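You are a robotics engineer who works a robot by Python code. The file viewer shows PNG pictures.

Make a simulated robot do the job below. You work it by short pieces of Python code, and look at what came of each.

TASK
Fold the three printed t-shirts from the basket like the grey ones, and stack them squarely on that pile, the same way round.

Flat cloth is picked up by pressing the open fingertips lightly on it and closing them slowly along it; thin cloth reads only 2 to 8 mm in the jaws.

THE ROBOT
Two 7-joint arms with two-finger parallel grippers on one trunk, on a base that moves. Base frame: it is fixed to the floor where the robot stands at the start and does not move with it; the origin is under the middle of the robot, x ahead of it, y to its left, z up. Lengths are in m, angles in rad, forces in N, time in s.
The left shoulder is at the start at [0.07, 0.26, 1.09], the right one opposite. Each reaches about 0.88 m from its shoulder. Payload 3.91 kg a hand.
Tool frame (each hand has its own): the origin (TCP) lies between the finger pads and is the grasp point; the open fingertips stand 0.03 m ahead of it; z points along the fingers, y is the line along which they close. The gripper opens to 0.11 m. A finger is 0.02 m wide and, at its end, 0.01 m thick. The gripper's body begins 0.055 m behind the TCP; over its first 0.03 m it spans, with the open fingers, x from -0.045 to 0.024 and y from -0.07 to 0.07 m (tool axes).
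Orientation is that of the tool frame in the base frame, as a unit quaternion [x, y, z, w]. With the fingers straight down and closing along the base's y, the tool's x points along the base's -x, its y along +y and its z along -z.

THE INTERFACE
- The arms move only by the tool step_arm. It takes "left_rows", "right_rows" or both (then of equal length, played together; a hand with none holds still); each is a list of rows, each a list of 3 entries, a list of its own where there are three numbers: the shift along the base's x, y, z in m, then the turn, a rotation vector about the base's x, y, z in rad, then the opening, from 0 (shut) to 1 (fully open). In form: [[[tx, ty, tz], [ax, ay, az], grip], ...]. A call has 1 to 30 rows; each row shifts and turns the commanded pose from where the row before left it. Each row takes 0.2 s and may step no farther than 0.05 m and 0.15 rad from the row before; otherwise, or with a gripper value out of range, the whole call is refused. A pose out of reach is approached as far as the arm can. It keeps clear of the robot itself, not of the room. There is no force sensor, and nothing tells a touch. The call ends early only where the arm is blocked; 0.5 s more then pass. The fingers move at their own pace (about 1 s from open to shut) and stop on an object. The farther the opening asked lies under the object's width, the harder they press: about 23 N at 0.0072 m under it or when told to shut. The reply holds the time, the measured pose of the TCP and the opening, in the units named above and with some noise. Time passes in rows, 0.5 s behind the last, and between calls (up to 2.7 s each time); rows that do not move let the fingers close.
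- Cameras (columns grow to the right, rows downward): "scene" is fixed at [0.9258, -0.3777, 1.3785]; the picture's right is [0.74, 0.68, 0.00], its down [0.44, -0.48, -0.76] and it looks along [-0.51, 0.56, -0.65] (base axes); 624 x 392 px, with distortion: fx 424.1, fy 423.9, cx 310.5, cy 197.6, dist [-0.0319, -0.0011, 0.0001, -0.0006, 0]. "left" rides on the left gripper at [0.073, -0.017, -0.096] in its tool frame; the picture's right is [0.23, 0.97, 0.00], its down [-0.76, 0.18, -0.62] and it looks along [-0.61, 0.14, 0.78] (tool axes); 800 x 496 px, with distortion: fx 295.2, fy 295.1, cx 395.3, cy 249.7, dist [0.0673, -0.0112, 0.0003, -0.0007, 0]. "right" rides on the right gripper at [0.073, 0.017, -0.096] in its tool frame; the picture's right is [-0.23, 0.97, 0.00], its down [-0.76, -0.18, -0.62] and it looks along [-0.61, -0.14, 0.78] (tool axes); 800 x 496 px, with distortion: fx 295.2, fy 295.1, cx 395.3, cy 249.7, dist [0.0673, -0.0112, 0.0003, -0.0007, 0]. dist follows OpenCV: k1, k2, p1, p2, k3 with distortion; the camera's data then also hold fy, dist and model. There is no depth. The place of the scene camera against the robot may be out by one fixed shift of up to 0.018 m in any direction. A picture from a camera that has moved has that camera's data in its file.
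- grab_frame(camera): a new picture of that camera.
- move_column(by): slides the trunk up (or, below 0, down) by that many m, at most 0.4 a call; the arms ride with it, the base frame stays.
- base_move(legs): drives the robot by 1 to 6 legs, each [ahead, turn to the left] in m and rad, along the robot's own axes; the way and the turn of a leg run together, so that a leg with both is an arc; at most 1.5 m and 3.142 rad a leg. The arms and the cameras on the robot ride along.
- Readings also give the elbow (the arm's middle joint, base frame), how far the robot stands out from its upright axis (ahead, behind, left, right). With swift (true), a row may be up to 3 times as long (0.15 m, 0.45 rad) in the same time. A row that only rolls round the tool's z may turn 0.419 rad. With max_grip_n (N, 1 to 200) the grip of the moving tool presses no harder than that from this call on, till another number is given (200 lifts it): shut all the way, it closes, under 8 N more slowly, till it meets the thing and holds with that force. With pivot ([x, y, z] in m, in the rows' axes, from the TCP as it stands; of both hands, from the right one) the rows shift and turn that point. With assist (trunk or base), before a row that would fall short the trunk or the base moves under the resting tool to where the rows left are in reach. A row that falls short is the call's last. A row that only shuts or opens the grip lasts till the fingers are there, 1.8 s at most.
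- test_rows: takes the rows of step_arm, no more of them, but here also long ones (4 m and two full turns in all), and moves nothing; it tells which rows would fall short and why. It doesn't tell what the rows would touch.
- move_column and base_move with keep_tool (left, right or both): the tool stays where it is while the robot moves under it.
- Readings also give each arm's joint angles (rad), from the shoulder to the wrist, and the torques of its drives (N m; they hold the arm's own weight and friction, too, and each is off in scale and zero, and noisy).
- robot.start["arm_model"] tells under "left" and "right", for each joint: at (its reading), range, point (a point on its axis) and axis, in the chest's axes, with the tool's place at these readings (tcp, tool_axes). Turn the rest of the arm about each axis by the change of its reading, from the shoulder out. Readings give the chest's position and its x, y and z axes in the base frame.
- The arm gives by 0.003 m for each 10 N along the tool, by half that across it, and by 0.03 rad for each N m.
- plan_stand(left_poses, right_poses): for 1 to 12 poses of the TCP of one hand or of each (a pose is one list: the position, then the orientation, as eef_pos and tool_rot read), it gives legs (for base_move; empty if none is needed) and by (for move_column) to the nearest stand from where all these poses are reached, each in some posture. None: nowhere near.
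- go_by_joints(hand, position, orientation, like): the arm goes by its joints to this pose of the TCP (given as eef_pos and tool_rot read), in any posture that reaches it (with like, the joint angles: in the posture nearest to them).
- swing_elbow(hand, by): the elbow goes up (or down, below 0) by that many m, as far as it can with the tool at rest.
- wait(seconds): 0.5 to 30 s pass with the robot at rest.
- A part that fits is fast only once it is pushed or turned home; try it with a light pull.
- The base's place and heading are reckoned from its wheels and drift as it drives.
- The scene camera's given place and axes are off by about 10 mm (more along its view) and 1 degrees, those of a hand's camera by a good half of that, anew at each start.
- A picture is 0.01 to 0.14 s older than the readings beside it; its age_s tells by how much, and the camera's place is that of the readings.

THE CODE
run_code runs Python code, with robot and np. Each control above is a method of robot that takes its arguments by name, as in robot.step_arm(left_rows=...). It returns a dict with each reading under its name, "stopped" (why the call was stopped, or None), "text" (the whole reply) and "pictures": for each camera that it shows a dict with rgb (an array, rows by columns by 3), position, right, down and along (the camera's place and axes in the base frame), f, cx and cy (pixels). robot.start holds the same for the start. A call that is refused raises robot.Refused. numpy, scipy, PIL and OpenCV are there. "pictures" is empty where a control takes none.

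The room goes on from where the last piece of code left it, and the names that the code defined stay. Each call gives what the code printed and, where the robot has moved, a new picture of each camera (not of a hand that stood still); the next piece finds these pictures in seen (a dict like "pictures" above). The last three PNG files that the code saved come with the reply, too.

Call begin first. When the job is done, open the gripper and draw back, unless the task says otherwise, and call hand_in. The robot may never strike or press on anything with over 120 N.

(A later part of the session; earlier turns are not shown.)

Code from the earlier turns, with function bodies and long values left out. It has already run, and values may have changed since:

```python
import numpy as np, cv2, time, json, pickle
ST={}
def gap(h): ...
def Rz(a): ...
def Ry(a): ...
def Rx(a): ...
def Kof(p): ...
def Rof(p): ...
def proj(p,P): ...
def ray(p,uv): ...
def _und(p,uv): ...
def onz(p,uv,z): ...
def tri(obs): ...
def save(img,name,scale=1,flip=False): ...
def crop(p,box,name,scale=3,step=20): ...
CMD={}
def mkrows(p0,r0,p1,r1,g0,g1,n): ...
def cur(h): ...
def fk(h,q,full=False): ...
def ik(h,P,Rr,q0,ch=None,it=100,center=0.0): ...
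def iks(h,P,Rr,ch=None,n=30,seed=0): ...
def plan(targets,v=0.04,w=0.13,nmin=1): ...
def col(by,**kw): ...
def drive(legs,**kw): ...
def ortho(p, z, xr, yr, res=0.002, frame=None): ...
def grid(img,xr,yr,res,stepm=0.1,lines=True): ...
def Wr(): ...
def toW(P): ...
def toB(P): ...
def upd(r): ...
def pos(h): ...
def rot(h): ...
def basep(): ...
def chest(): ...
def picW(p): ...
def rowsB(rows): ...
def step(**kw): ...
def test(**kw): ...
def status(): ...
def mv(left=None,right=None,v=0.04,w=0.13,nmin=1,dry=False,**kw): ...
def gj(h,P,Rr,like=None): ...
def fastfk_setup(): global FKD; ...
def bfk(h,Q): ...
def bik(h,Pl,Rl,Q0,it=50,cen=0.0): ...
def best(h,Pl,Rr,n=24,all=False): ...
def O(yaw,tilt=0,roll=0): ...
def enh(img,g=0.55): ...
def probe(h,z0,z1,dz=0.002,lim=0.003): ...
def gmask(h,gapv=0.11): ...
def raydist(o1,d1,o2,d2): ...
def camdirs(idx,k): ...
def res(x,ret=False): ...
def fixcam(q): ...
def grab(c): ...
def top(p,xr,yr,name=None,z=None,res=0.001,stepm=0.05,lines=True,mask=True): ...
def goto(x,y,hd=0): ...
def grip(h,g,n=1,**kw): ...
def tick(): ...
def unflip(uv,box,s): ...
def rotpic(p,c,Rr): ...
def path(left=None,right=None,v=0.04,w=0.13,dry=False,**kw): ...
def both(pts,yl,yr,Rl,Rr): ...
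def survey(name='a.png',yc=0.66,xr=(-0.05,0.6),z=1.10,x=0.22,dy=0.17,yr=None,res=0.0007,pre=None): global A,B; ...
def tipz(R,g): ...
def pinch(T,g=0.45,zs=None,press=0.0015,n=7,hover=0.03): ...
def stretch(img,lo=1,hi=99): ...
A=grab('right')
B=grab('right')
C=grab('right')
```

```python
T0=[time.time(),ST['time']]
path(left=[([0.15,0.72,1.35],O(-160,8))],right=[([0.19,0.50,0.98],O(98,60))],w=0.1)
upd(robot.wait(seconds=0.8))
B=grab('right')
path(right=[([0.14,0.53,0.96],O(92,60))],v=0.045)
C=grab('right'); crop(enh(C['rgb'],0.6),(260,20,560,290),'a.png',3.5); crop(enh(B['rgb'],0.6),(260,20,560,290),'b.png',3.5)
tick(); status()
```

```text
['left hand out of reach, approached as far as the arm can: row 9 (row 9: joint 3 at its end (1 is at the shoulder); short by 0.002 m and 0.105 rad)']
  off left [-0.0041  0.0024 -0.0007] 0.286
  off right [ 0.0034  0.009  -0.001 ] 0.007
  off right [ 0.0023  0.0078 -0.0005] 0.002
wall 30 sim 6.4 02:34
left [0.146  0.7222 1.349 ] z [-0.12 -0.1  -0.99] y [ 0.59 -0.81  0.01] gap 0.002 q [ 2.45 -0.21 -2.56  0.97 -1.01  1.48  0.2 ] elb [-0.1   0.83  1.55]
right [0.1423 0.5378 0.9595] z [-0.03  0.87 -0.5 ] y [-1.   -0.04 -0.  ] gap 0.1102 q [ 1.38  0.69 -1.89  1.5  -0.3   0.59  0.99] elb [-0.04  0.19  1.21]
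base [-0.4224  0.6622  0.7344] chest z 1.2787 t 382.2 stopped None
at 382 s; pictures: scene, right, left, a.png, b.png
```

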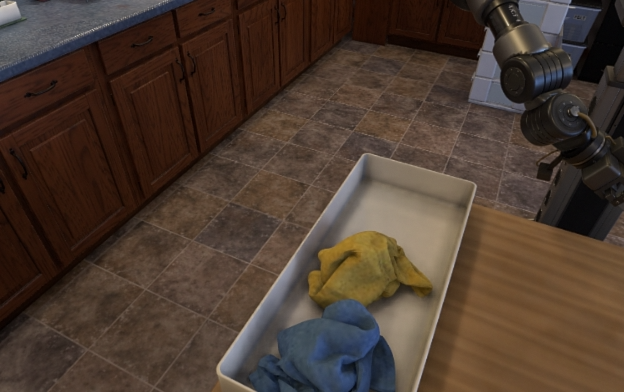

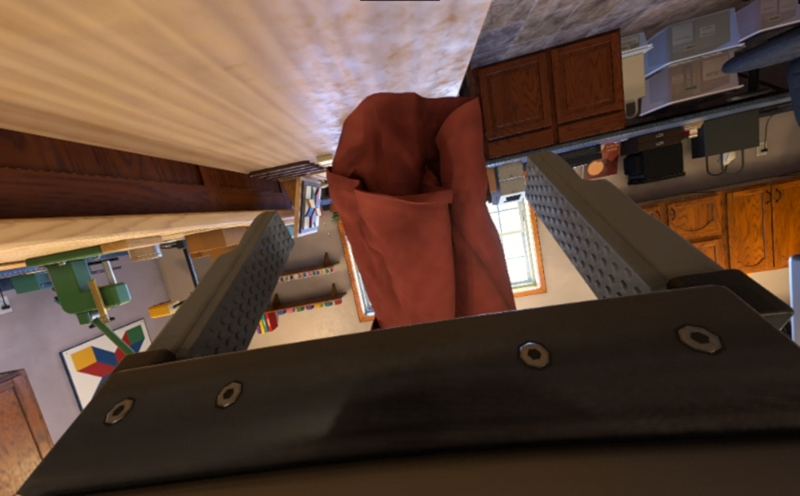

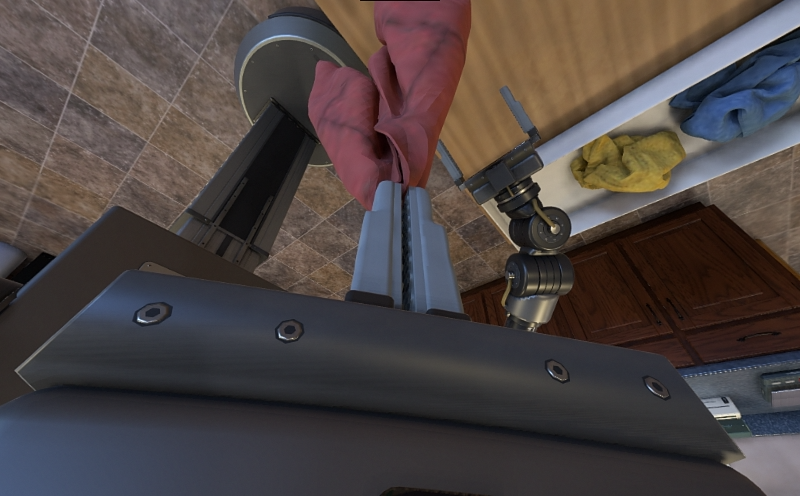

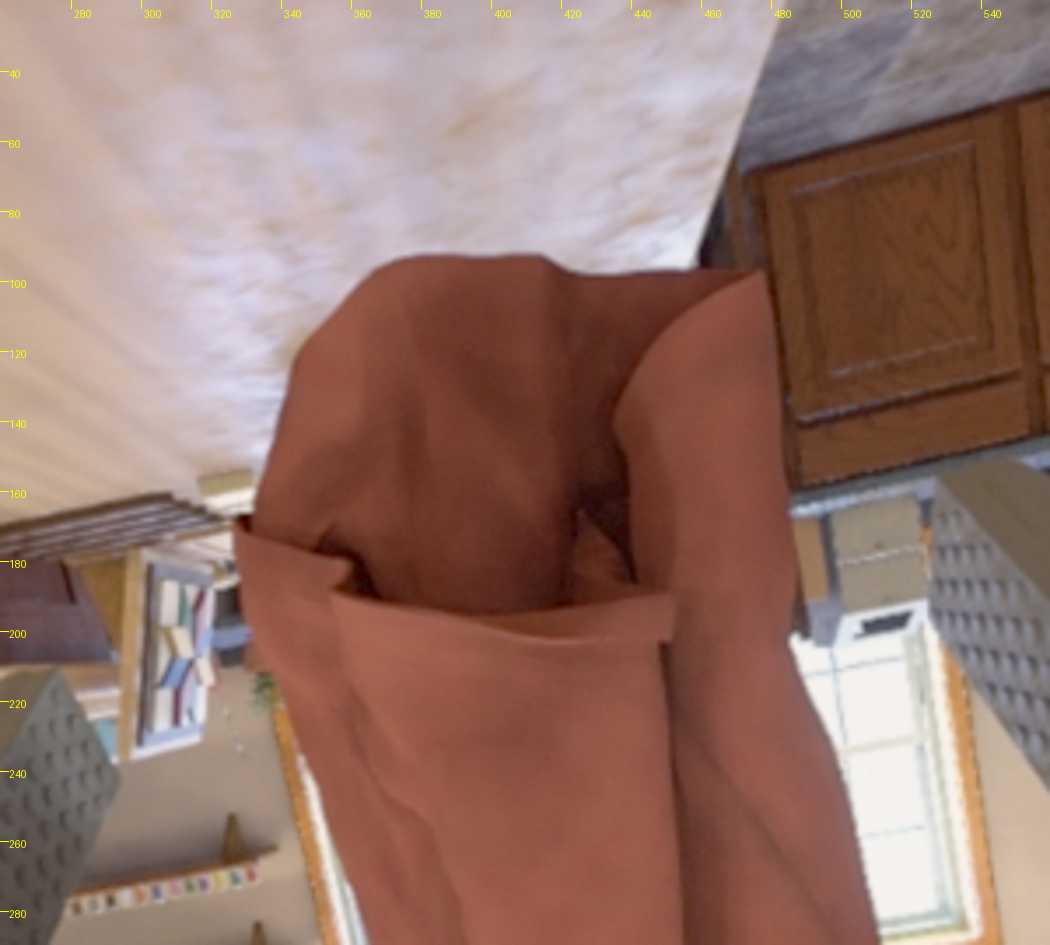

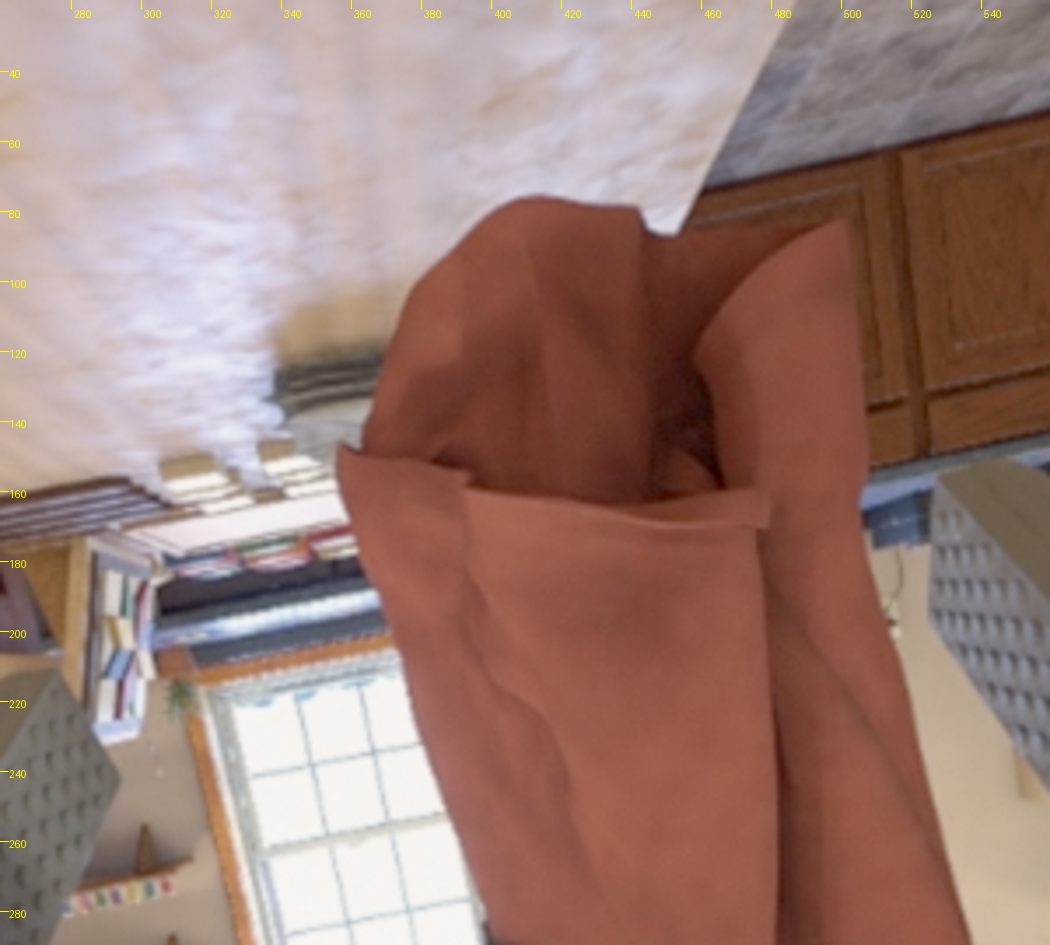

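```python
T0=[time.time(),ST['time']]
for n,a,b in [('l',(356,189),(393,159)),('r',(451,190),(478,160)),('far l',(327,167),(357,147)),('corner',(477,97),(500,84)),('front',(415,93),(441,79))]:
    print(n,tri([(C,a),(B,b)]))
```

```text
l (array([0.181 , 0.67  , 0.9228]), [0.0006, 0.0006])
r (array([0.1049, 0.6716, 0.9392]), [0.001, 0.001])
far l (array([0.2146, 0.7219, 0.8935]), [0.0013, 0.0013])
corner (array([0.0693, 0.6916, 0.872 ]), [0.0013, 0.0013])
front (array([0.1172, 0.7141, 0.849 ]), [0.0008, 0.0008])
at 382 s; pictures: none, as the robot has not moved
```

```python
T0=[time.time(),ST['time']]
CMD.clear()
path(right=[([0.148,0.60,0.955],O(90,60),0.85),([0.148,0.655,0.955],)],v=0.025)
grip('right',0,4)
path(right=[([0.148,0.58,1.02],O(90,55)),([0.148,0.52,1.17],O(90,45))],v=0.03)
C=grab('right'); save(enh(C['rgb'][0:340,150:650],0.6),'a.png',2.4,True)
tick(); status()
```

```text
gap [0.0032]
wall 55 sim 11.9 02:35
left [0.1458 0.7221 1.3491] z [-0.12 -0.1  -0.99] y [ 0.59 -0.81  0.01] gap 0.002 q [ 2.45 -0.21 -2.56  0.97 -1.01  1.48  0.2 ] elb [-0.1   0.83  1.55]
right [0.1462 0.5194 1.169 ] z [ 0.    0.71 -0.71] y [-1.  0.  0.] gap 0.0032 q [ 1.9   0.72 -1.84  1.7  -0.72  0.6   1.29] elb [-0.06  0.18  1.37]
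base [-0.4224  0.6622  0.7344] chest z 1.2783 t 394.1 stopped None
at 394 s; pictures: scene, right, a.png
```

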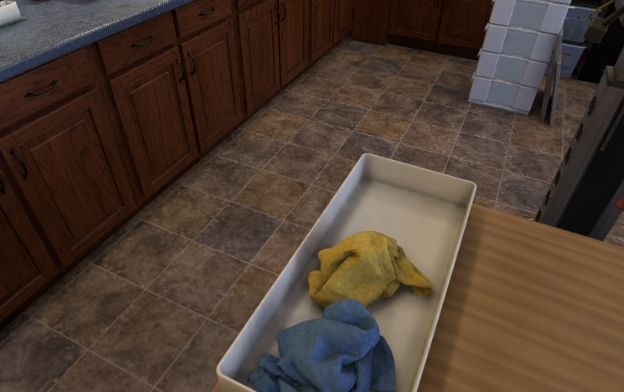

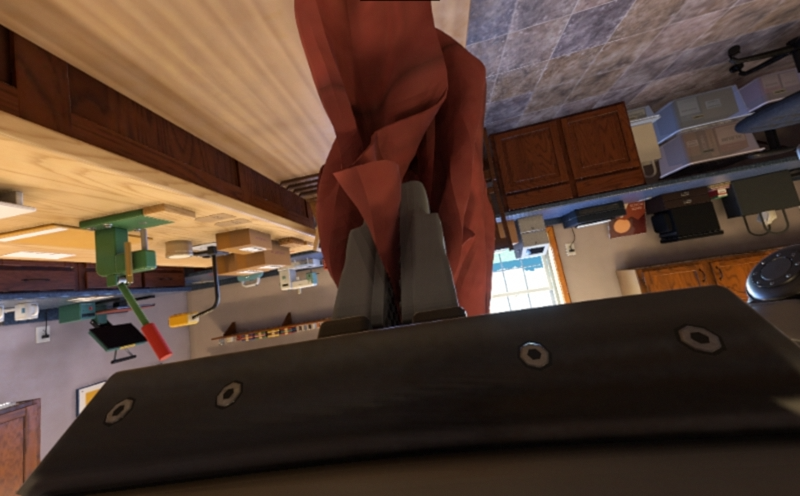

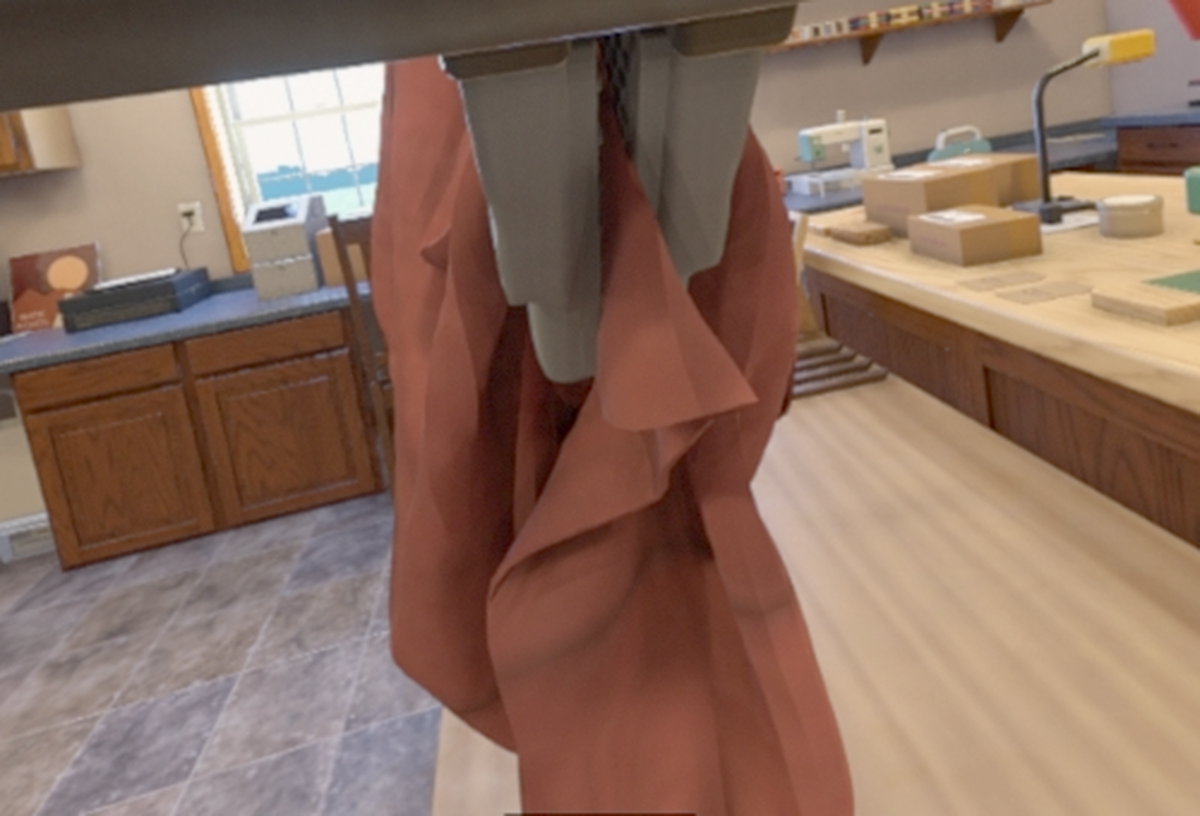

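```python
T0=[time.time(),ST['time']]
ims=[]
for p,R in [([0.148,0.46,1.17],O(90,60)),([0.148,0.50,1.28],O(90,30)),([0.148,0.56,1.34],O(90,20))]:
    path(right=[(p,R)],v=0.04)
    C=grab('right'); ims.append(enh(C['rgb'][0:330,270:530],0.55)[::-1,::-1])
save(np.hstack(ims),'a.png',2)
tick(); status()
```

```text
wall 44 sim 6.7 02:36
left [0.1471 0.7208 1.3476] z [-0.12 -0.1  -0.99] y [ 0.59 -0.81  0.01] gap 0.002 q [ 2.45 -0.21 -2.56  0.97 -1.01  1.49  0.2 ] elb [-0.1   0.83  1.55]
right [0.1486 0.5608 1.3405] z [ 0.01  0.34 -0.94] y [-1.    0.01 -0.  ] gap 0.0032 q [ 2.37  0.25 -2.04  1.29 -1.16  0.97  1.21] elb [-0.08  0.34  1.54]
base [-0.4224  0.6622  0.7344] chest z 1.2786 t 400.8 stopped None
at 401 s; pictures: scene, right, a.png
```

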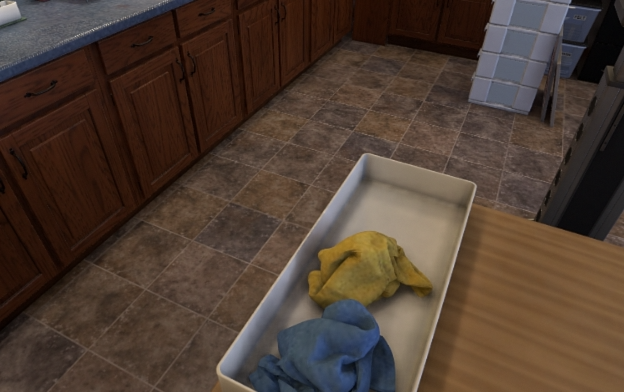

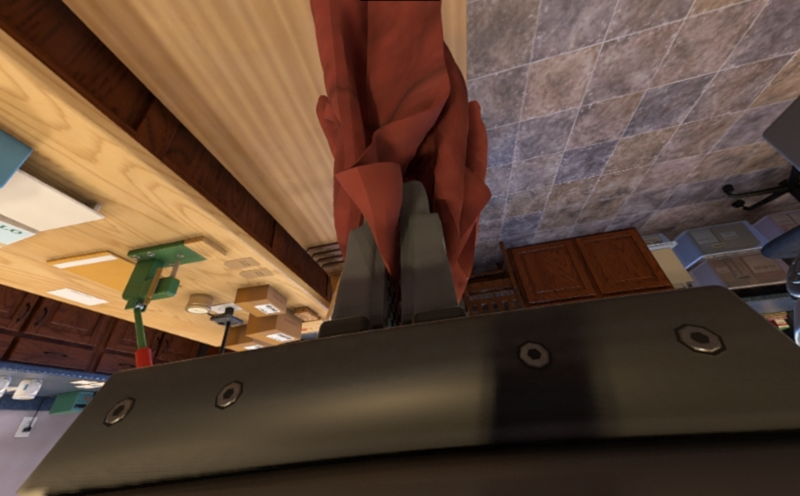

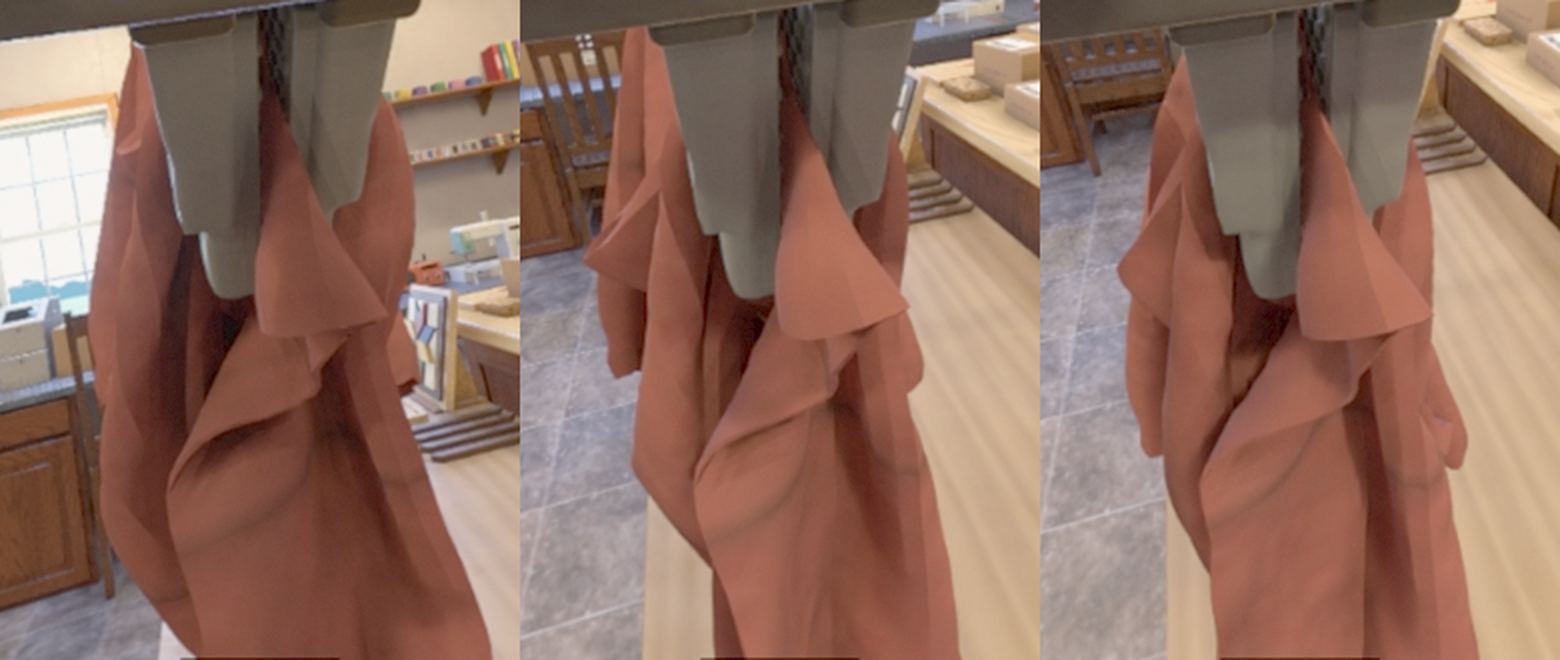

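```python
T0=[time.time(),ST['time']]
ims=[]
for p,R in [([0.148,0.50,1.26],O(90,0)),([0.148,0.44,1.15],O(90,22))]:
    path(right=[(p,R)],v=0.04)
    C=grab('right'); ims.append(enh(C['rgb'][0:330,270:530],0.55)[::-1,::-1])
save(np.hstack(ims),'a.png',2.5)
tick(); status()
```

```text
wall 40 sim 6.3 02:37
left [0.1476 0.7194 1.3473] z [-0.12 -0.1  -0.99] y [ 0.59 -0.81  0.01] gap 0.002 q [ 2.45 -0.21 -2.56  0.97 -1.01  1.48  0.2 ] elb [-0.1   0.83  1.55]
right [0.148  0.4379 1.1496] z [ 0.    0.38 -0.92] y [-1.  0. -0.] gap 0.0032 q [ 2.12  0.63 -2.14  1.66 -0.92  0.6   1.16] elb [-0.06  0.21  1.43]
base [-0.4224  0.6622  0.7344] chest z 1.2786 t 407.1 stopped None
at 407 s; pictures: scene, right, a.png
```

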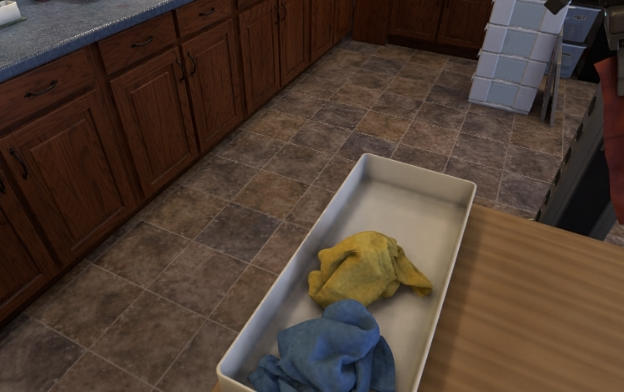

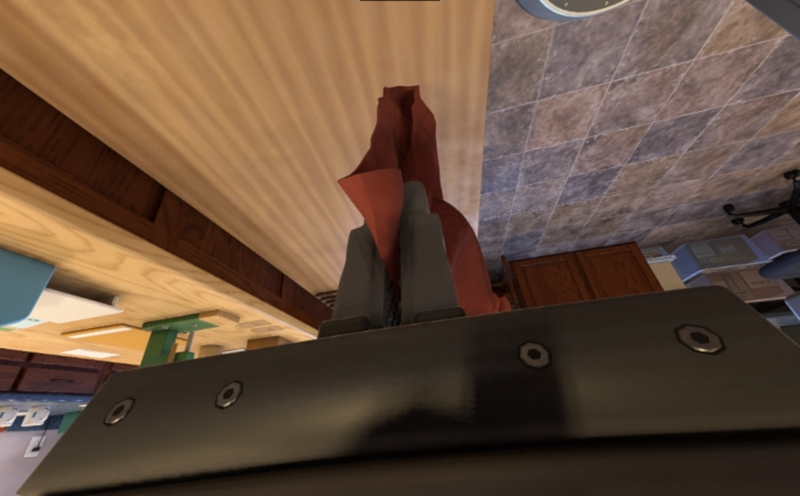

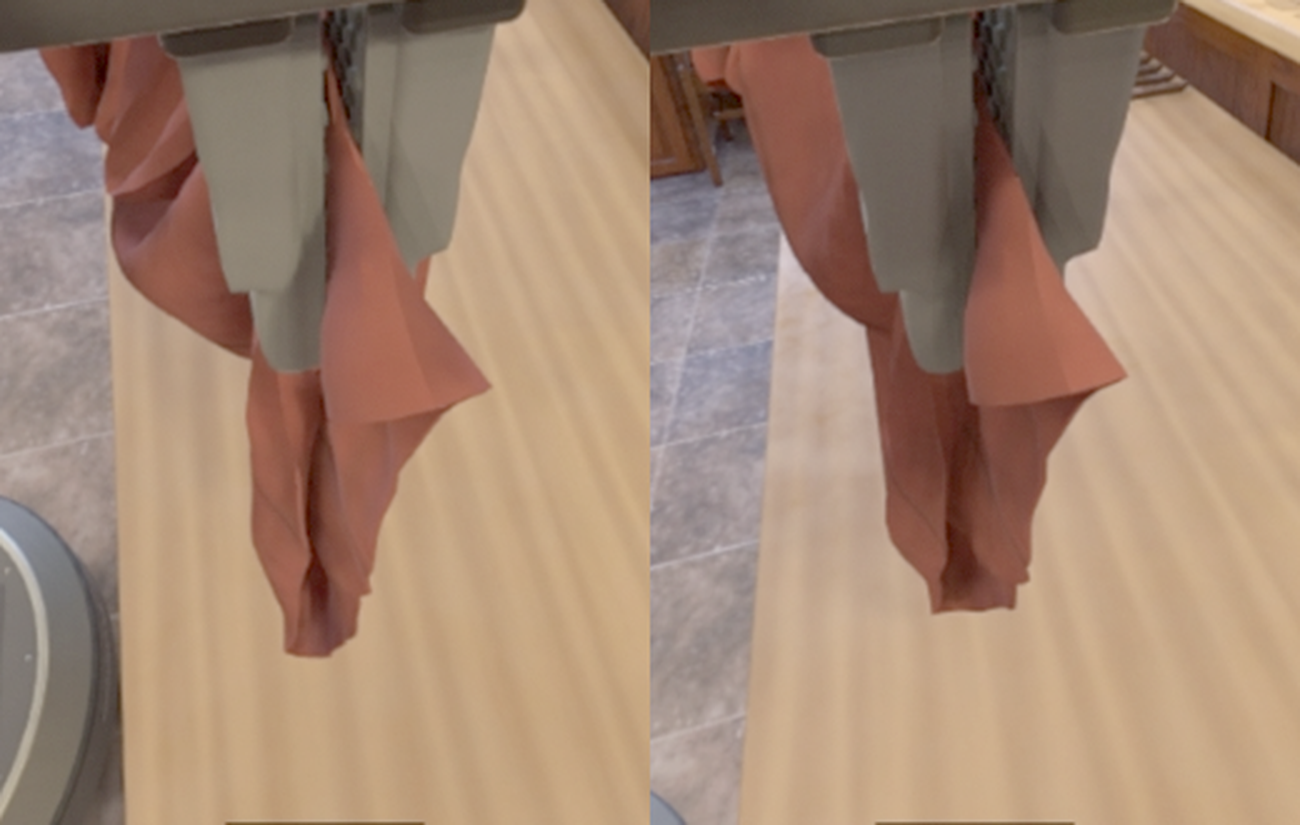

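```python
T0=[time.time(),ST['time']]
path(left=[([0.17,0.84,1.25],O(-130,15))],right=[([0.17,0.50,1.25],O(90,55))],v=0.04)
col(-0.15)
ims=[]
for z in (0.98,0.92,0.87):
    path(left=[([0.17,0.85,z-0.02],O(-130,15))],right=[([0.17,0.50,z],O(90,52))],v=0.03)
    C=grab('right'); ims.append(enh(C['rgb'][20:330,270:530],0.5)[::-1,::-1])
save(np.hstack(ims),'a.png',2)
tick(); status()
```

```text
wall 63 sim 12.2 02:39
left [0.1715 0.8493 0.8506] z [-0.16 -0.2  -0.97] y [ 0.77 -0.64  0.01] gap 0.002 q [ 1.81  0.3  -2.21  1.31 -0.96  0.61  0.38] elb [0.01 1.02 1.2 ]
right [0.1717 0.4995 0.8695] z [ 0.    0.79 -0.62] y [-1.  0. -0.] gap 0.0032 q [ 1.6   0.72 -1.96  1.51 -0.44  0.61  1.07] elb [-0.04  0.18  1.13]
base [-0.4223  0.6622  0.7344] chest z 1.1293 t 419.3 stopped None
at 419 s; pictures: scene, right, left, a.png
```

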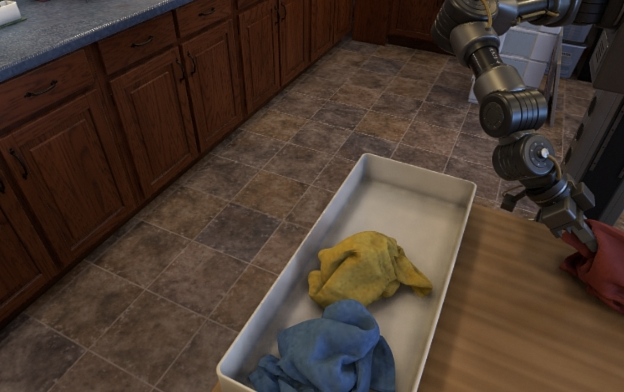

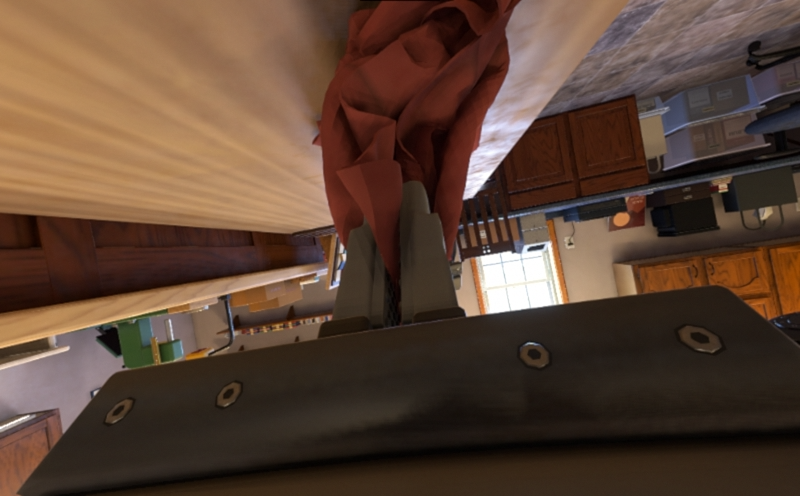

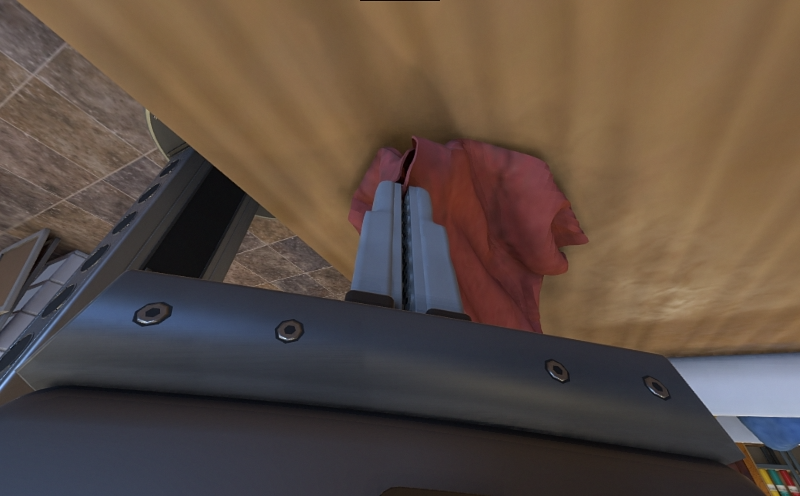

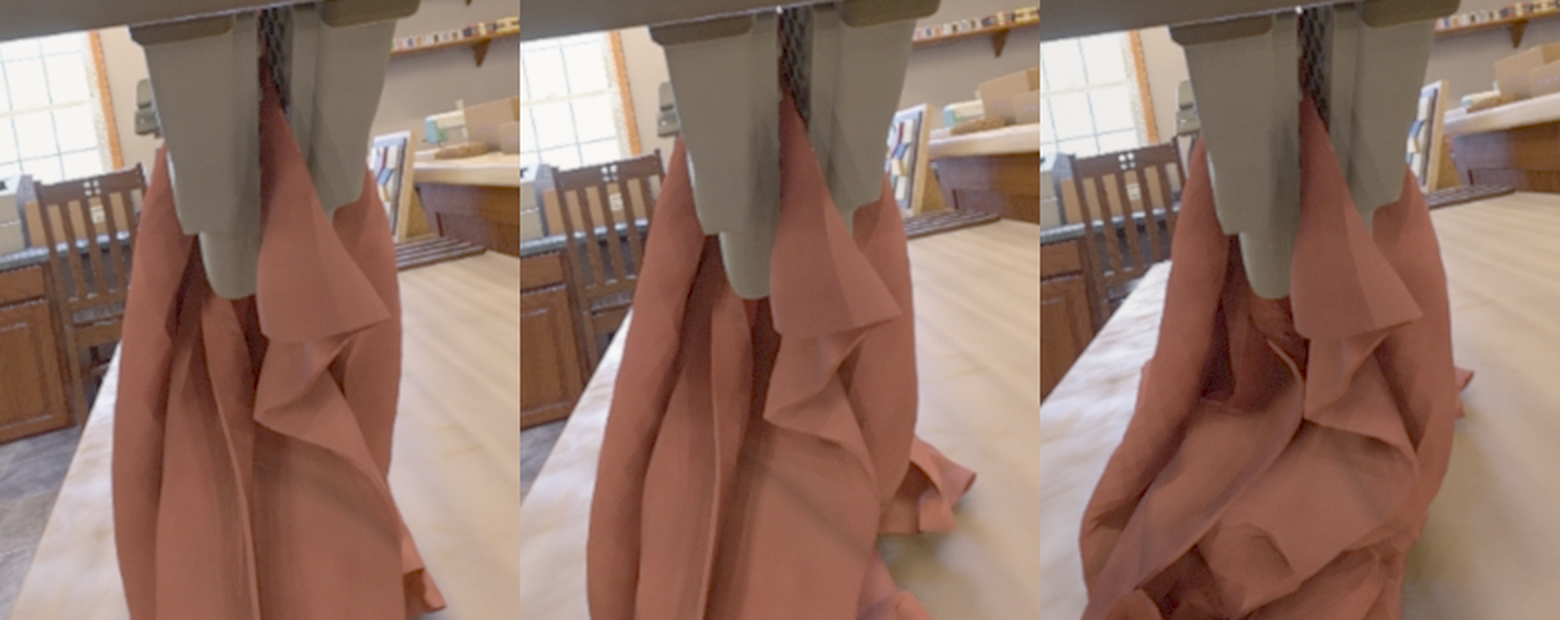

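```python
T0=[time.time(),ST['time']]
grip('left',1.0)
path(left=[([0.17,0.90,0.98],O(-100,20)),([0.17,0.88,1.02],O(-100,55))],right=[([0.17,0.55,1.02],O(90,20)),([0.17,0.58,1.2],O(150,0))],v=0.045)
path(right=[([0.17,0.60,1.25],O(210,0)),([0.17,0.60,1.25],O(265,0))],w=0.13)
upd(robot.wait(seconds=0.5))
A=grab('left'); save(enh(A['rgb'][20:340,220:580],0.6),'a.png',2.8,True)
tick(); status()
```

```text
gap [0.1099]
['right hand out of reach, approached as far as the arm can: row 14 (row 14: joint 3 at its end (1 is at the shoulder); short by 0.008 m and 0.052 rad)']
  off right [-0.0003 -0.0024 -0.0098] 0.046
['right hand out of reach, approached as far as the arm can: row 2 (row 2: joint 3 at its end (1 is at the shoulder); short by 0.007 m and 0.122 rad)']
  off right [-0.0021 -0.0202 -0.055 ] 1.937
wall 59 sim 7.0 02:41
left [0.1722 0.8795 1.0192] z [-0.14 -0.8  -0.58] y [ 0.99 -0.17 -0.  ] gap 0.1099 q [ 1.78  0.72 -1.75  1.34 -0.92  0.97  0.81] elb [-0.05  1.16  1.19]
right [0.1677 0.5799 1.1951] z [ 0.    0.02 -1.  ] y [-0.44 -0.9  -0.02] gap 0.003 q [ 2.43 -0.19 -2.54  0.94 -1.25  1.32 -0.2 ] elb [-0.09  0.5   1.39]
base [-0.4224  0.6622  0.7344] chest z 1.1298 t 426.3 stopped None
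at 426 s; pictures: scene, right, left, a.png
```

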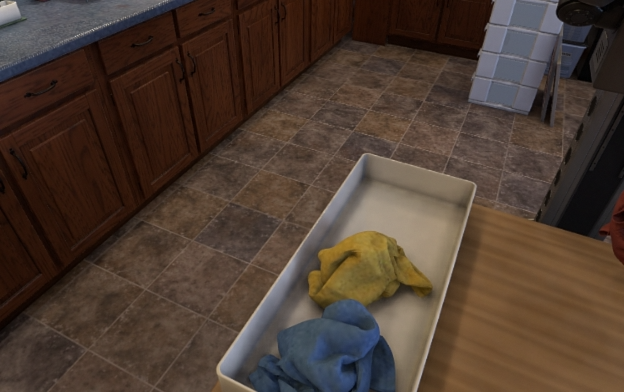

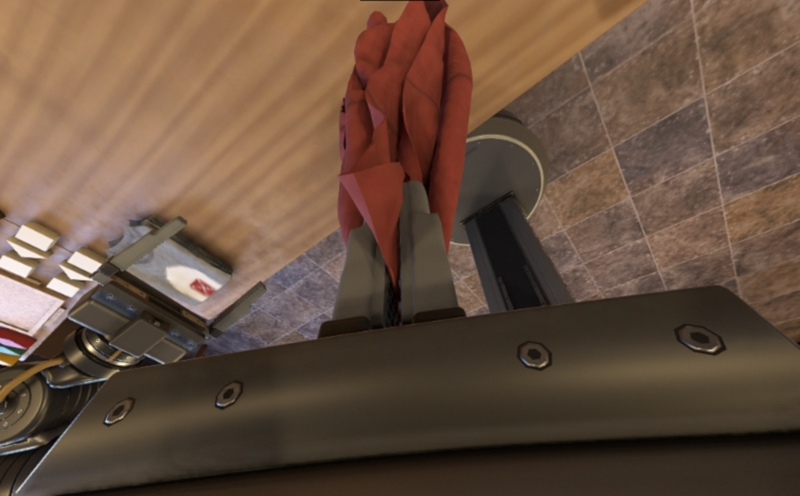

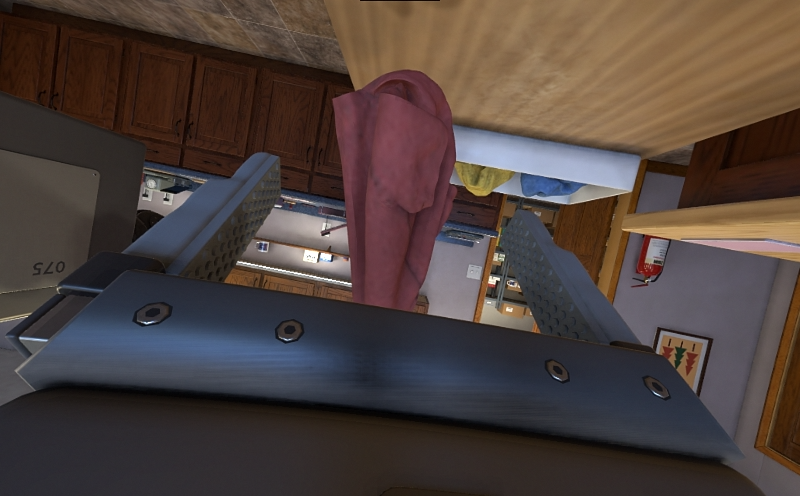

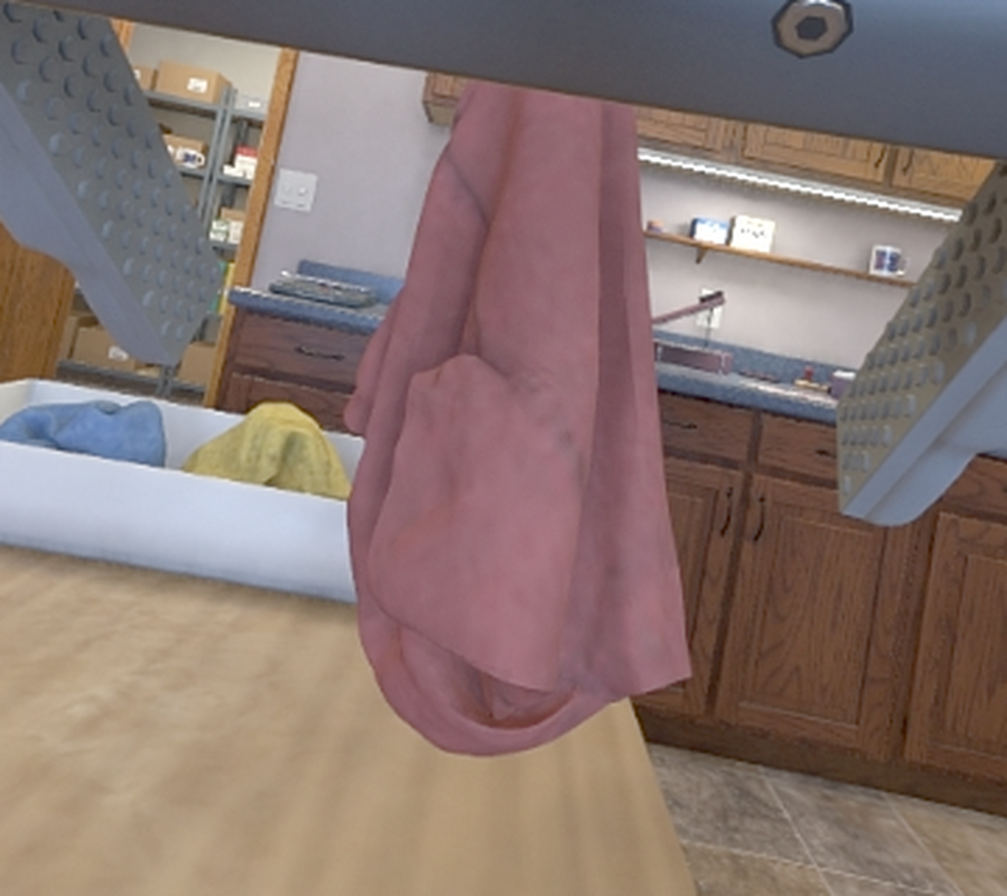

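```python
T0=[time.time(),ST['time']]
col(0.2)
path(left=[([0.15,0.82,1.08],O(-100,55))],right=[([0.15,0.55,1.27],O(160,0))],v=0.045)
P=dict(right=[([0.15,0.55,1.27],O(210,0)),([0.15,0.55,1.27],O(265,0))])
if path(**P,dry=True): path(**P)
upd(robot.wait(seconds=0.5))
A=grab('left'); save(enh(A['rgb'][20:340,220:580],0.6),'a.png',2.8,True)
tick(); status()
```

```text
15 rows; every row is in reach
wall 66 sim 9.5 02:42
left [0.1499 0.8177 1.0806] z [-0.14 -0.81 -0.57] y [ 0.99 -0.17  0.  ] gap 0.1099 q [ 1.49  0.68 -1.72  1.45 -0.7   0.72  0.84] elb [-0.04  1.14  1.3 ]
right [0.1501 0.5493 1.2708] z [ 0. -0. -1.] y [ 1.   -0.09  0.  ] gap 0.003 q [ 2.32  0.09 -2.27  1.45 -1.06  0.8  -1.74] elb [-0.06  0.4   1.57]
base [-0.4224  0.6622  0.7344] chest z 1.3278 t 435.8 stopped None
at 436 s; pictures: scene, right, left, a.png
```

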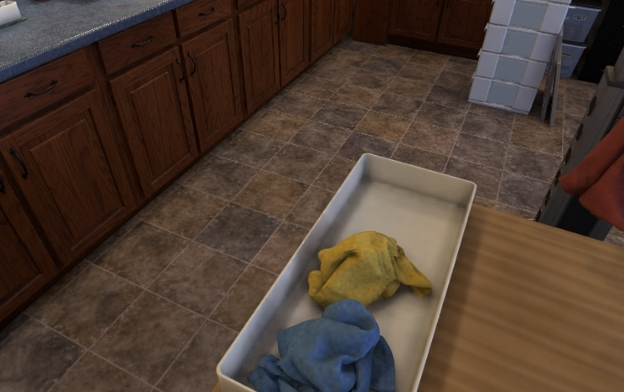

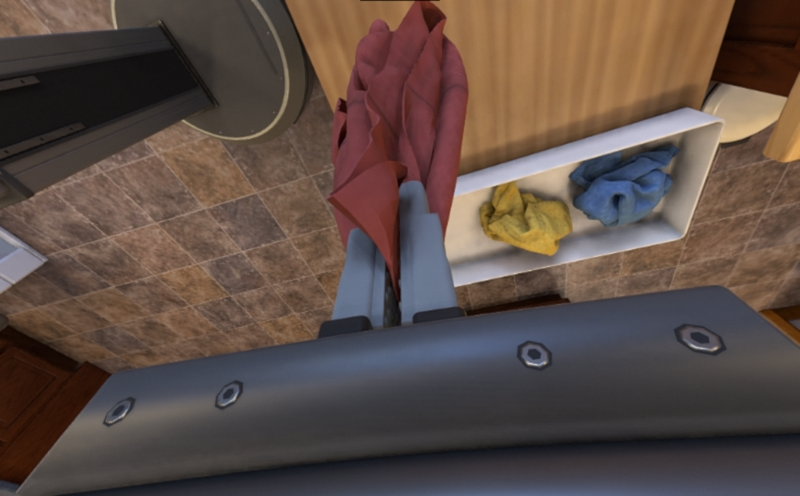

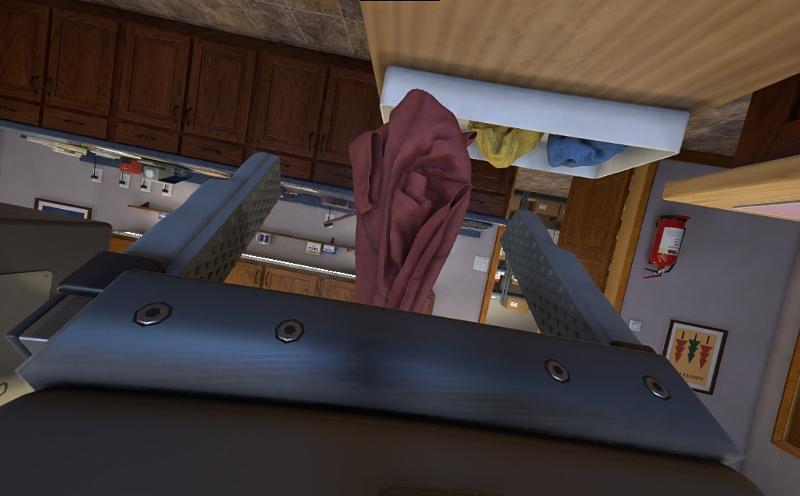

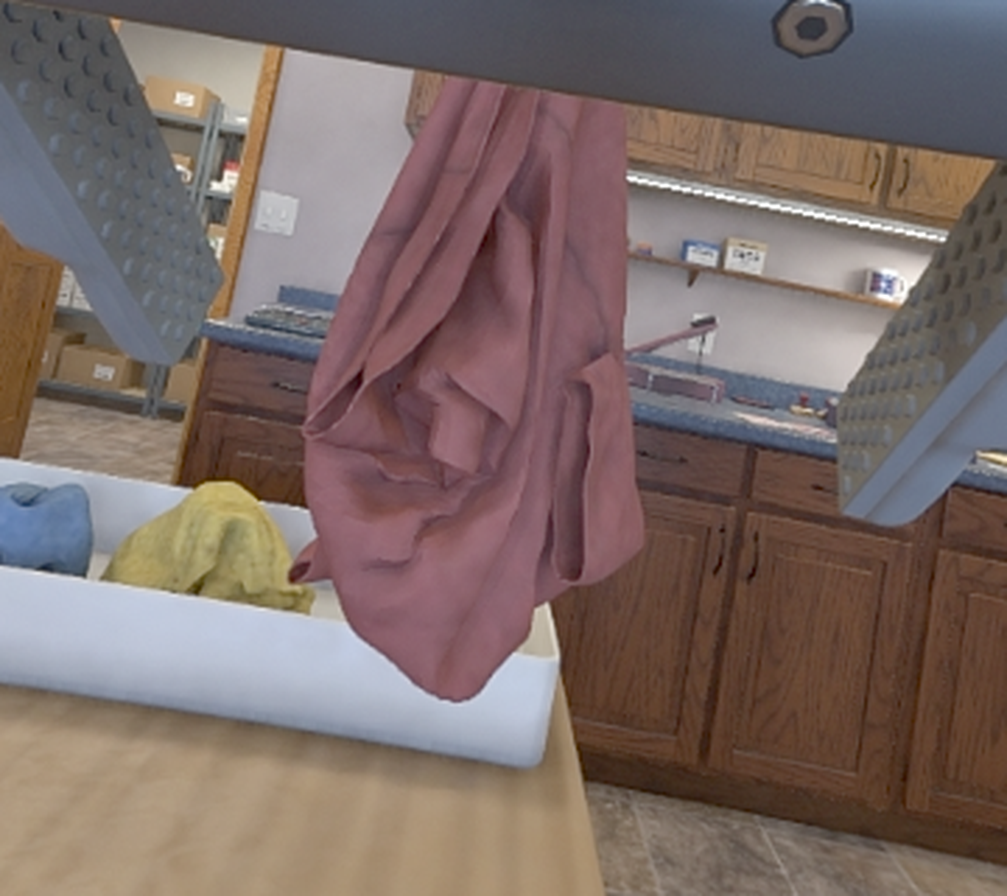

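```python
T0=[time.time(),ST['time']]
B=grab('right')
X,e=tri([(A,(471,185)),(B,(427,3))]); print(X,e)
path(left=[([X[0],X[1]+0.08,X[2]+0.03],O(-95,60),0.7)],v=0.04)
C=grab('left'); crop(enh(C['rgb'],0.6),(250,60,550,330),'a.png',3.5); print(proj(C,X))
tick(); status()
```

```text
[0.2031 0.6073 1.0127] [0.0046, 0.0046]
[[408.469  178.5234]]
wall 13 sim 1.8 02:42
left [0.2015 0.6869 1.0424] z [-0.08 -0.86 -0.5 ] y [ 1.   -0.09 -0.  ] gap 0.0767 q [ 1.37  0.36 -1.68  1.16 -0.55  0.66  0.94] elb [-0.    1.04  1.25]
right [0.15   0.5494 1.2706] z [ 0. -0. -1.] y [ 1.   -0.09  0.  ] gap 0.003 q [ 2.32  0.09 -2.27  1.45 -1.06  0.81 -1.74] elb [-0.06  0.4   1.57]
base [-0.4224  0.6622  0.7344] chest z 1.3258 t 437.6 stopped None
at 438 s; pictures: scene, left, a.png
```

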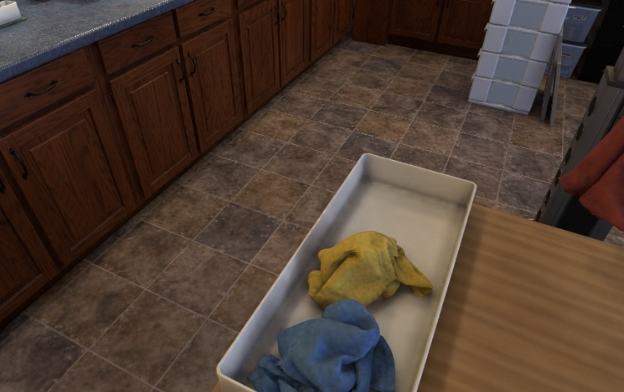

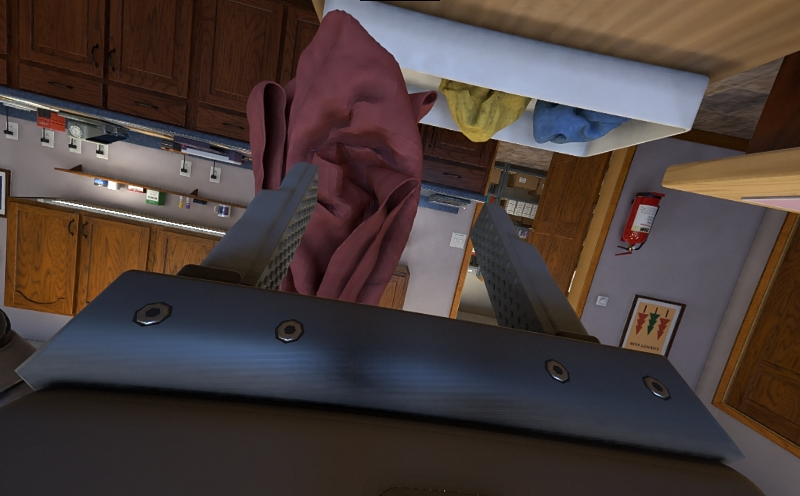

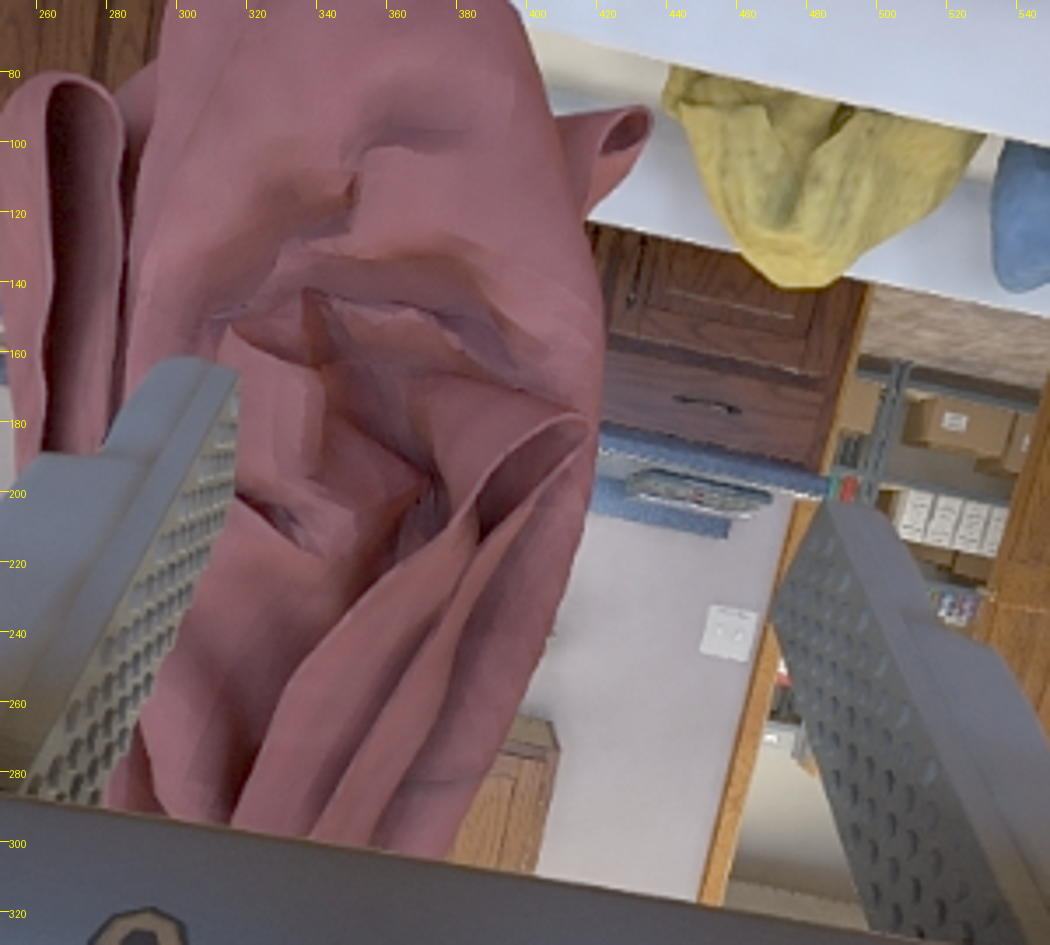

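```python
T0=[time.time(),ST['time']]
X,e=tri([(A,(471,185)),(C,(417,181)),(B,(427,3))]); print(X,e)
path(left=[([X[0]-0.008,X[1]+0.004,X[2]+0.024],O(-95,60),0.5)],v=0.02)
grip('left',0,4)
if gap('left')>0.001:
    path(left=[([0.19,0.68,1.12],)],right=[([0.15,0.50,1.25],)])
    grip('right',1.0)
    path(left=[([0.17,0.72,1.33],O(-95,45))],right=[([0.15,0.42,1.30],O(200,0))],v=0.045,w=0.145)
    path(right=[([0.15,0.42,1.25],O(130,10)),([0.16,0.47,1.2],O(95,55))],w=0.145)
    A=grab('right'); save(enh(A['rgb'][0:340,220:580],0.6),'a.png',2.8,True)
tick(); status()
```

```text
[0.2051 0.6072 1.0129] [0.0027, 0.0039, 0.0066]
gap [0.0027]
gap [0.1102]
wall 108 sim 18.9 02:45
left [0.1682 0.7178 1.3306] z [-0.05 -0.71 -0.71] y [ 1.   -0.08  0.01] gap 0.0027 q [ 1.94  0.42 -1.57  1.36 -1.02  0.73  1.22] elb [-0.02  1.05  1.46]
right [0.1589 0.4707 1.2017] z [-0.07  0.81 -0.58] y [-1.   -0.09  0.  ] gap 0.1102 q [ 1.69  0.81 -1.63  1.52 -0.86  0.78  0.97] elb [-0.06  0.15  1.36]
base [-0.4224  0.6622  0.7344] chest z 1.3285 t 456.5 stopped None
at 457 s; pictures: scene, right, left, a.png
```

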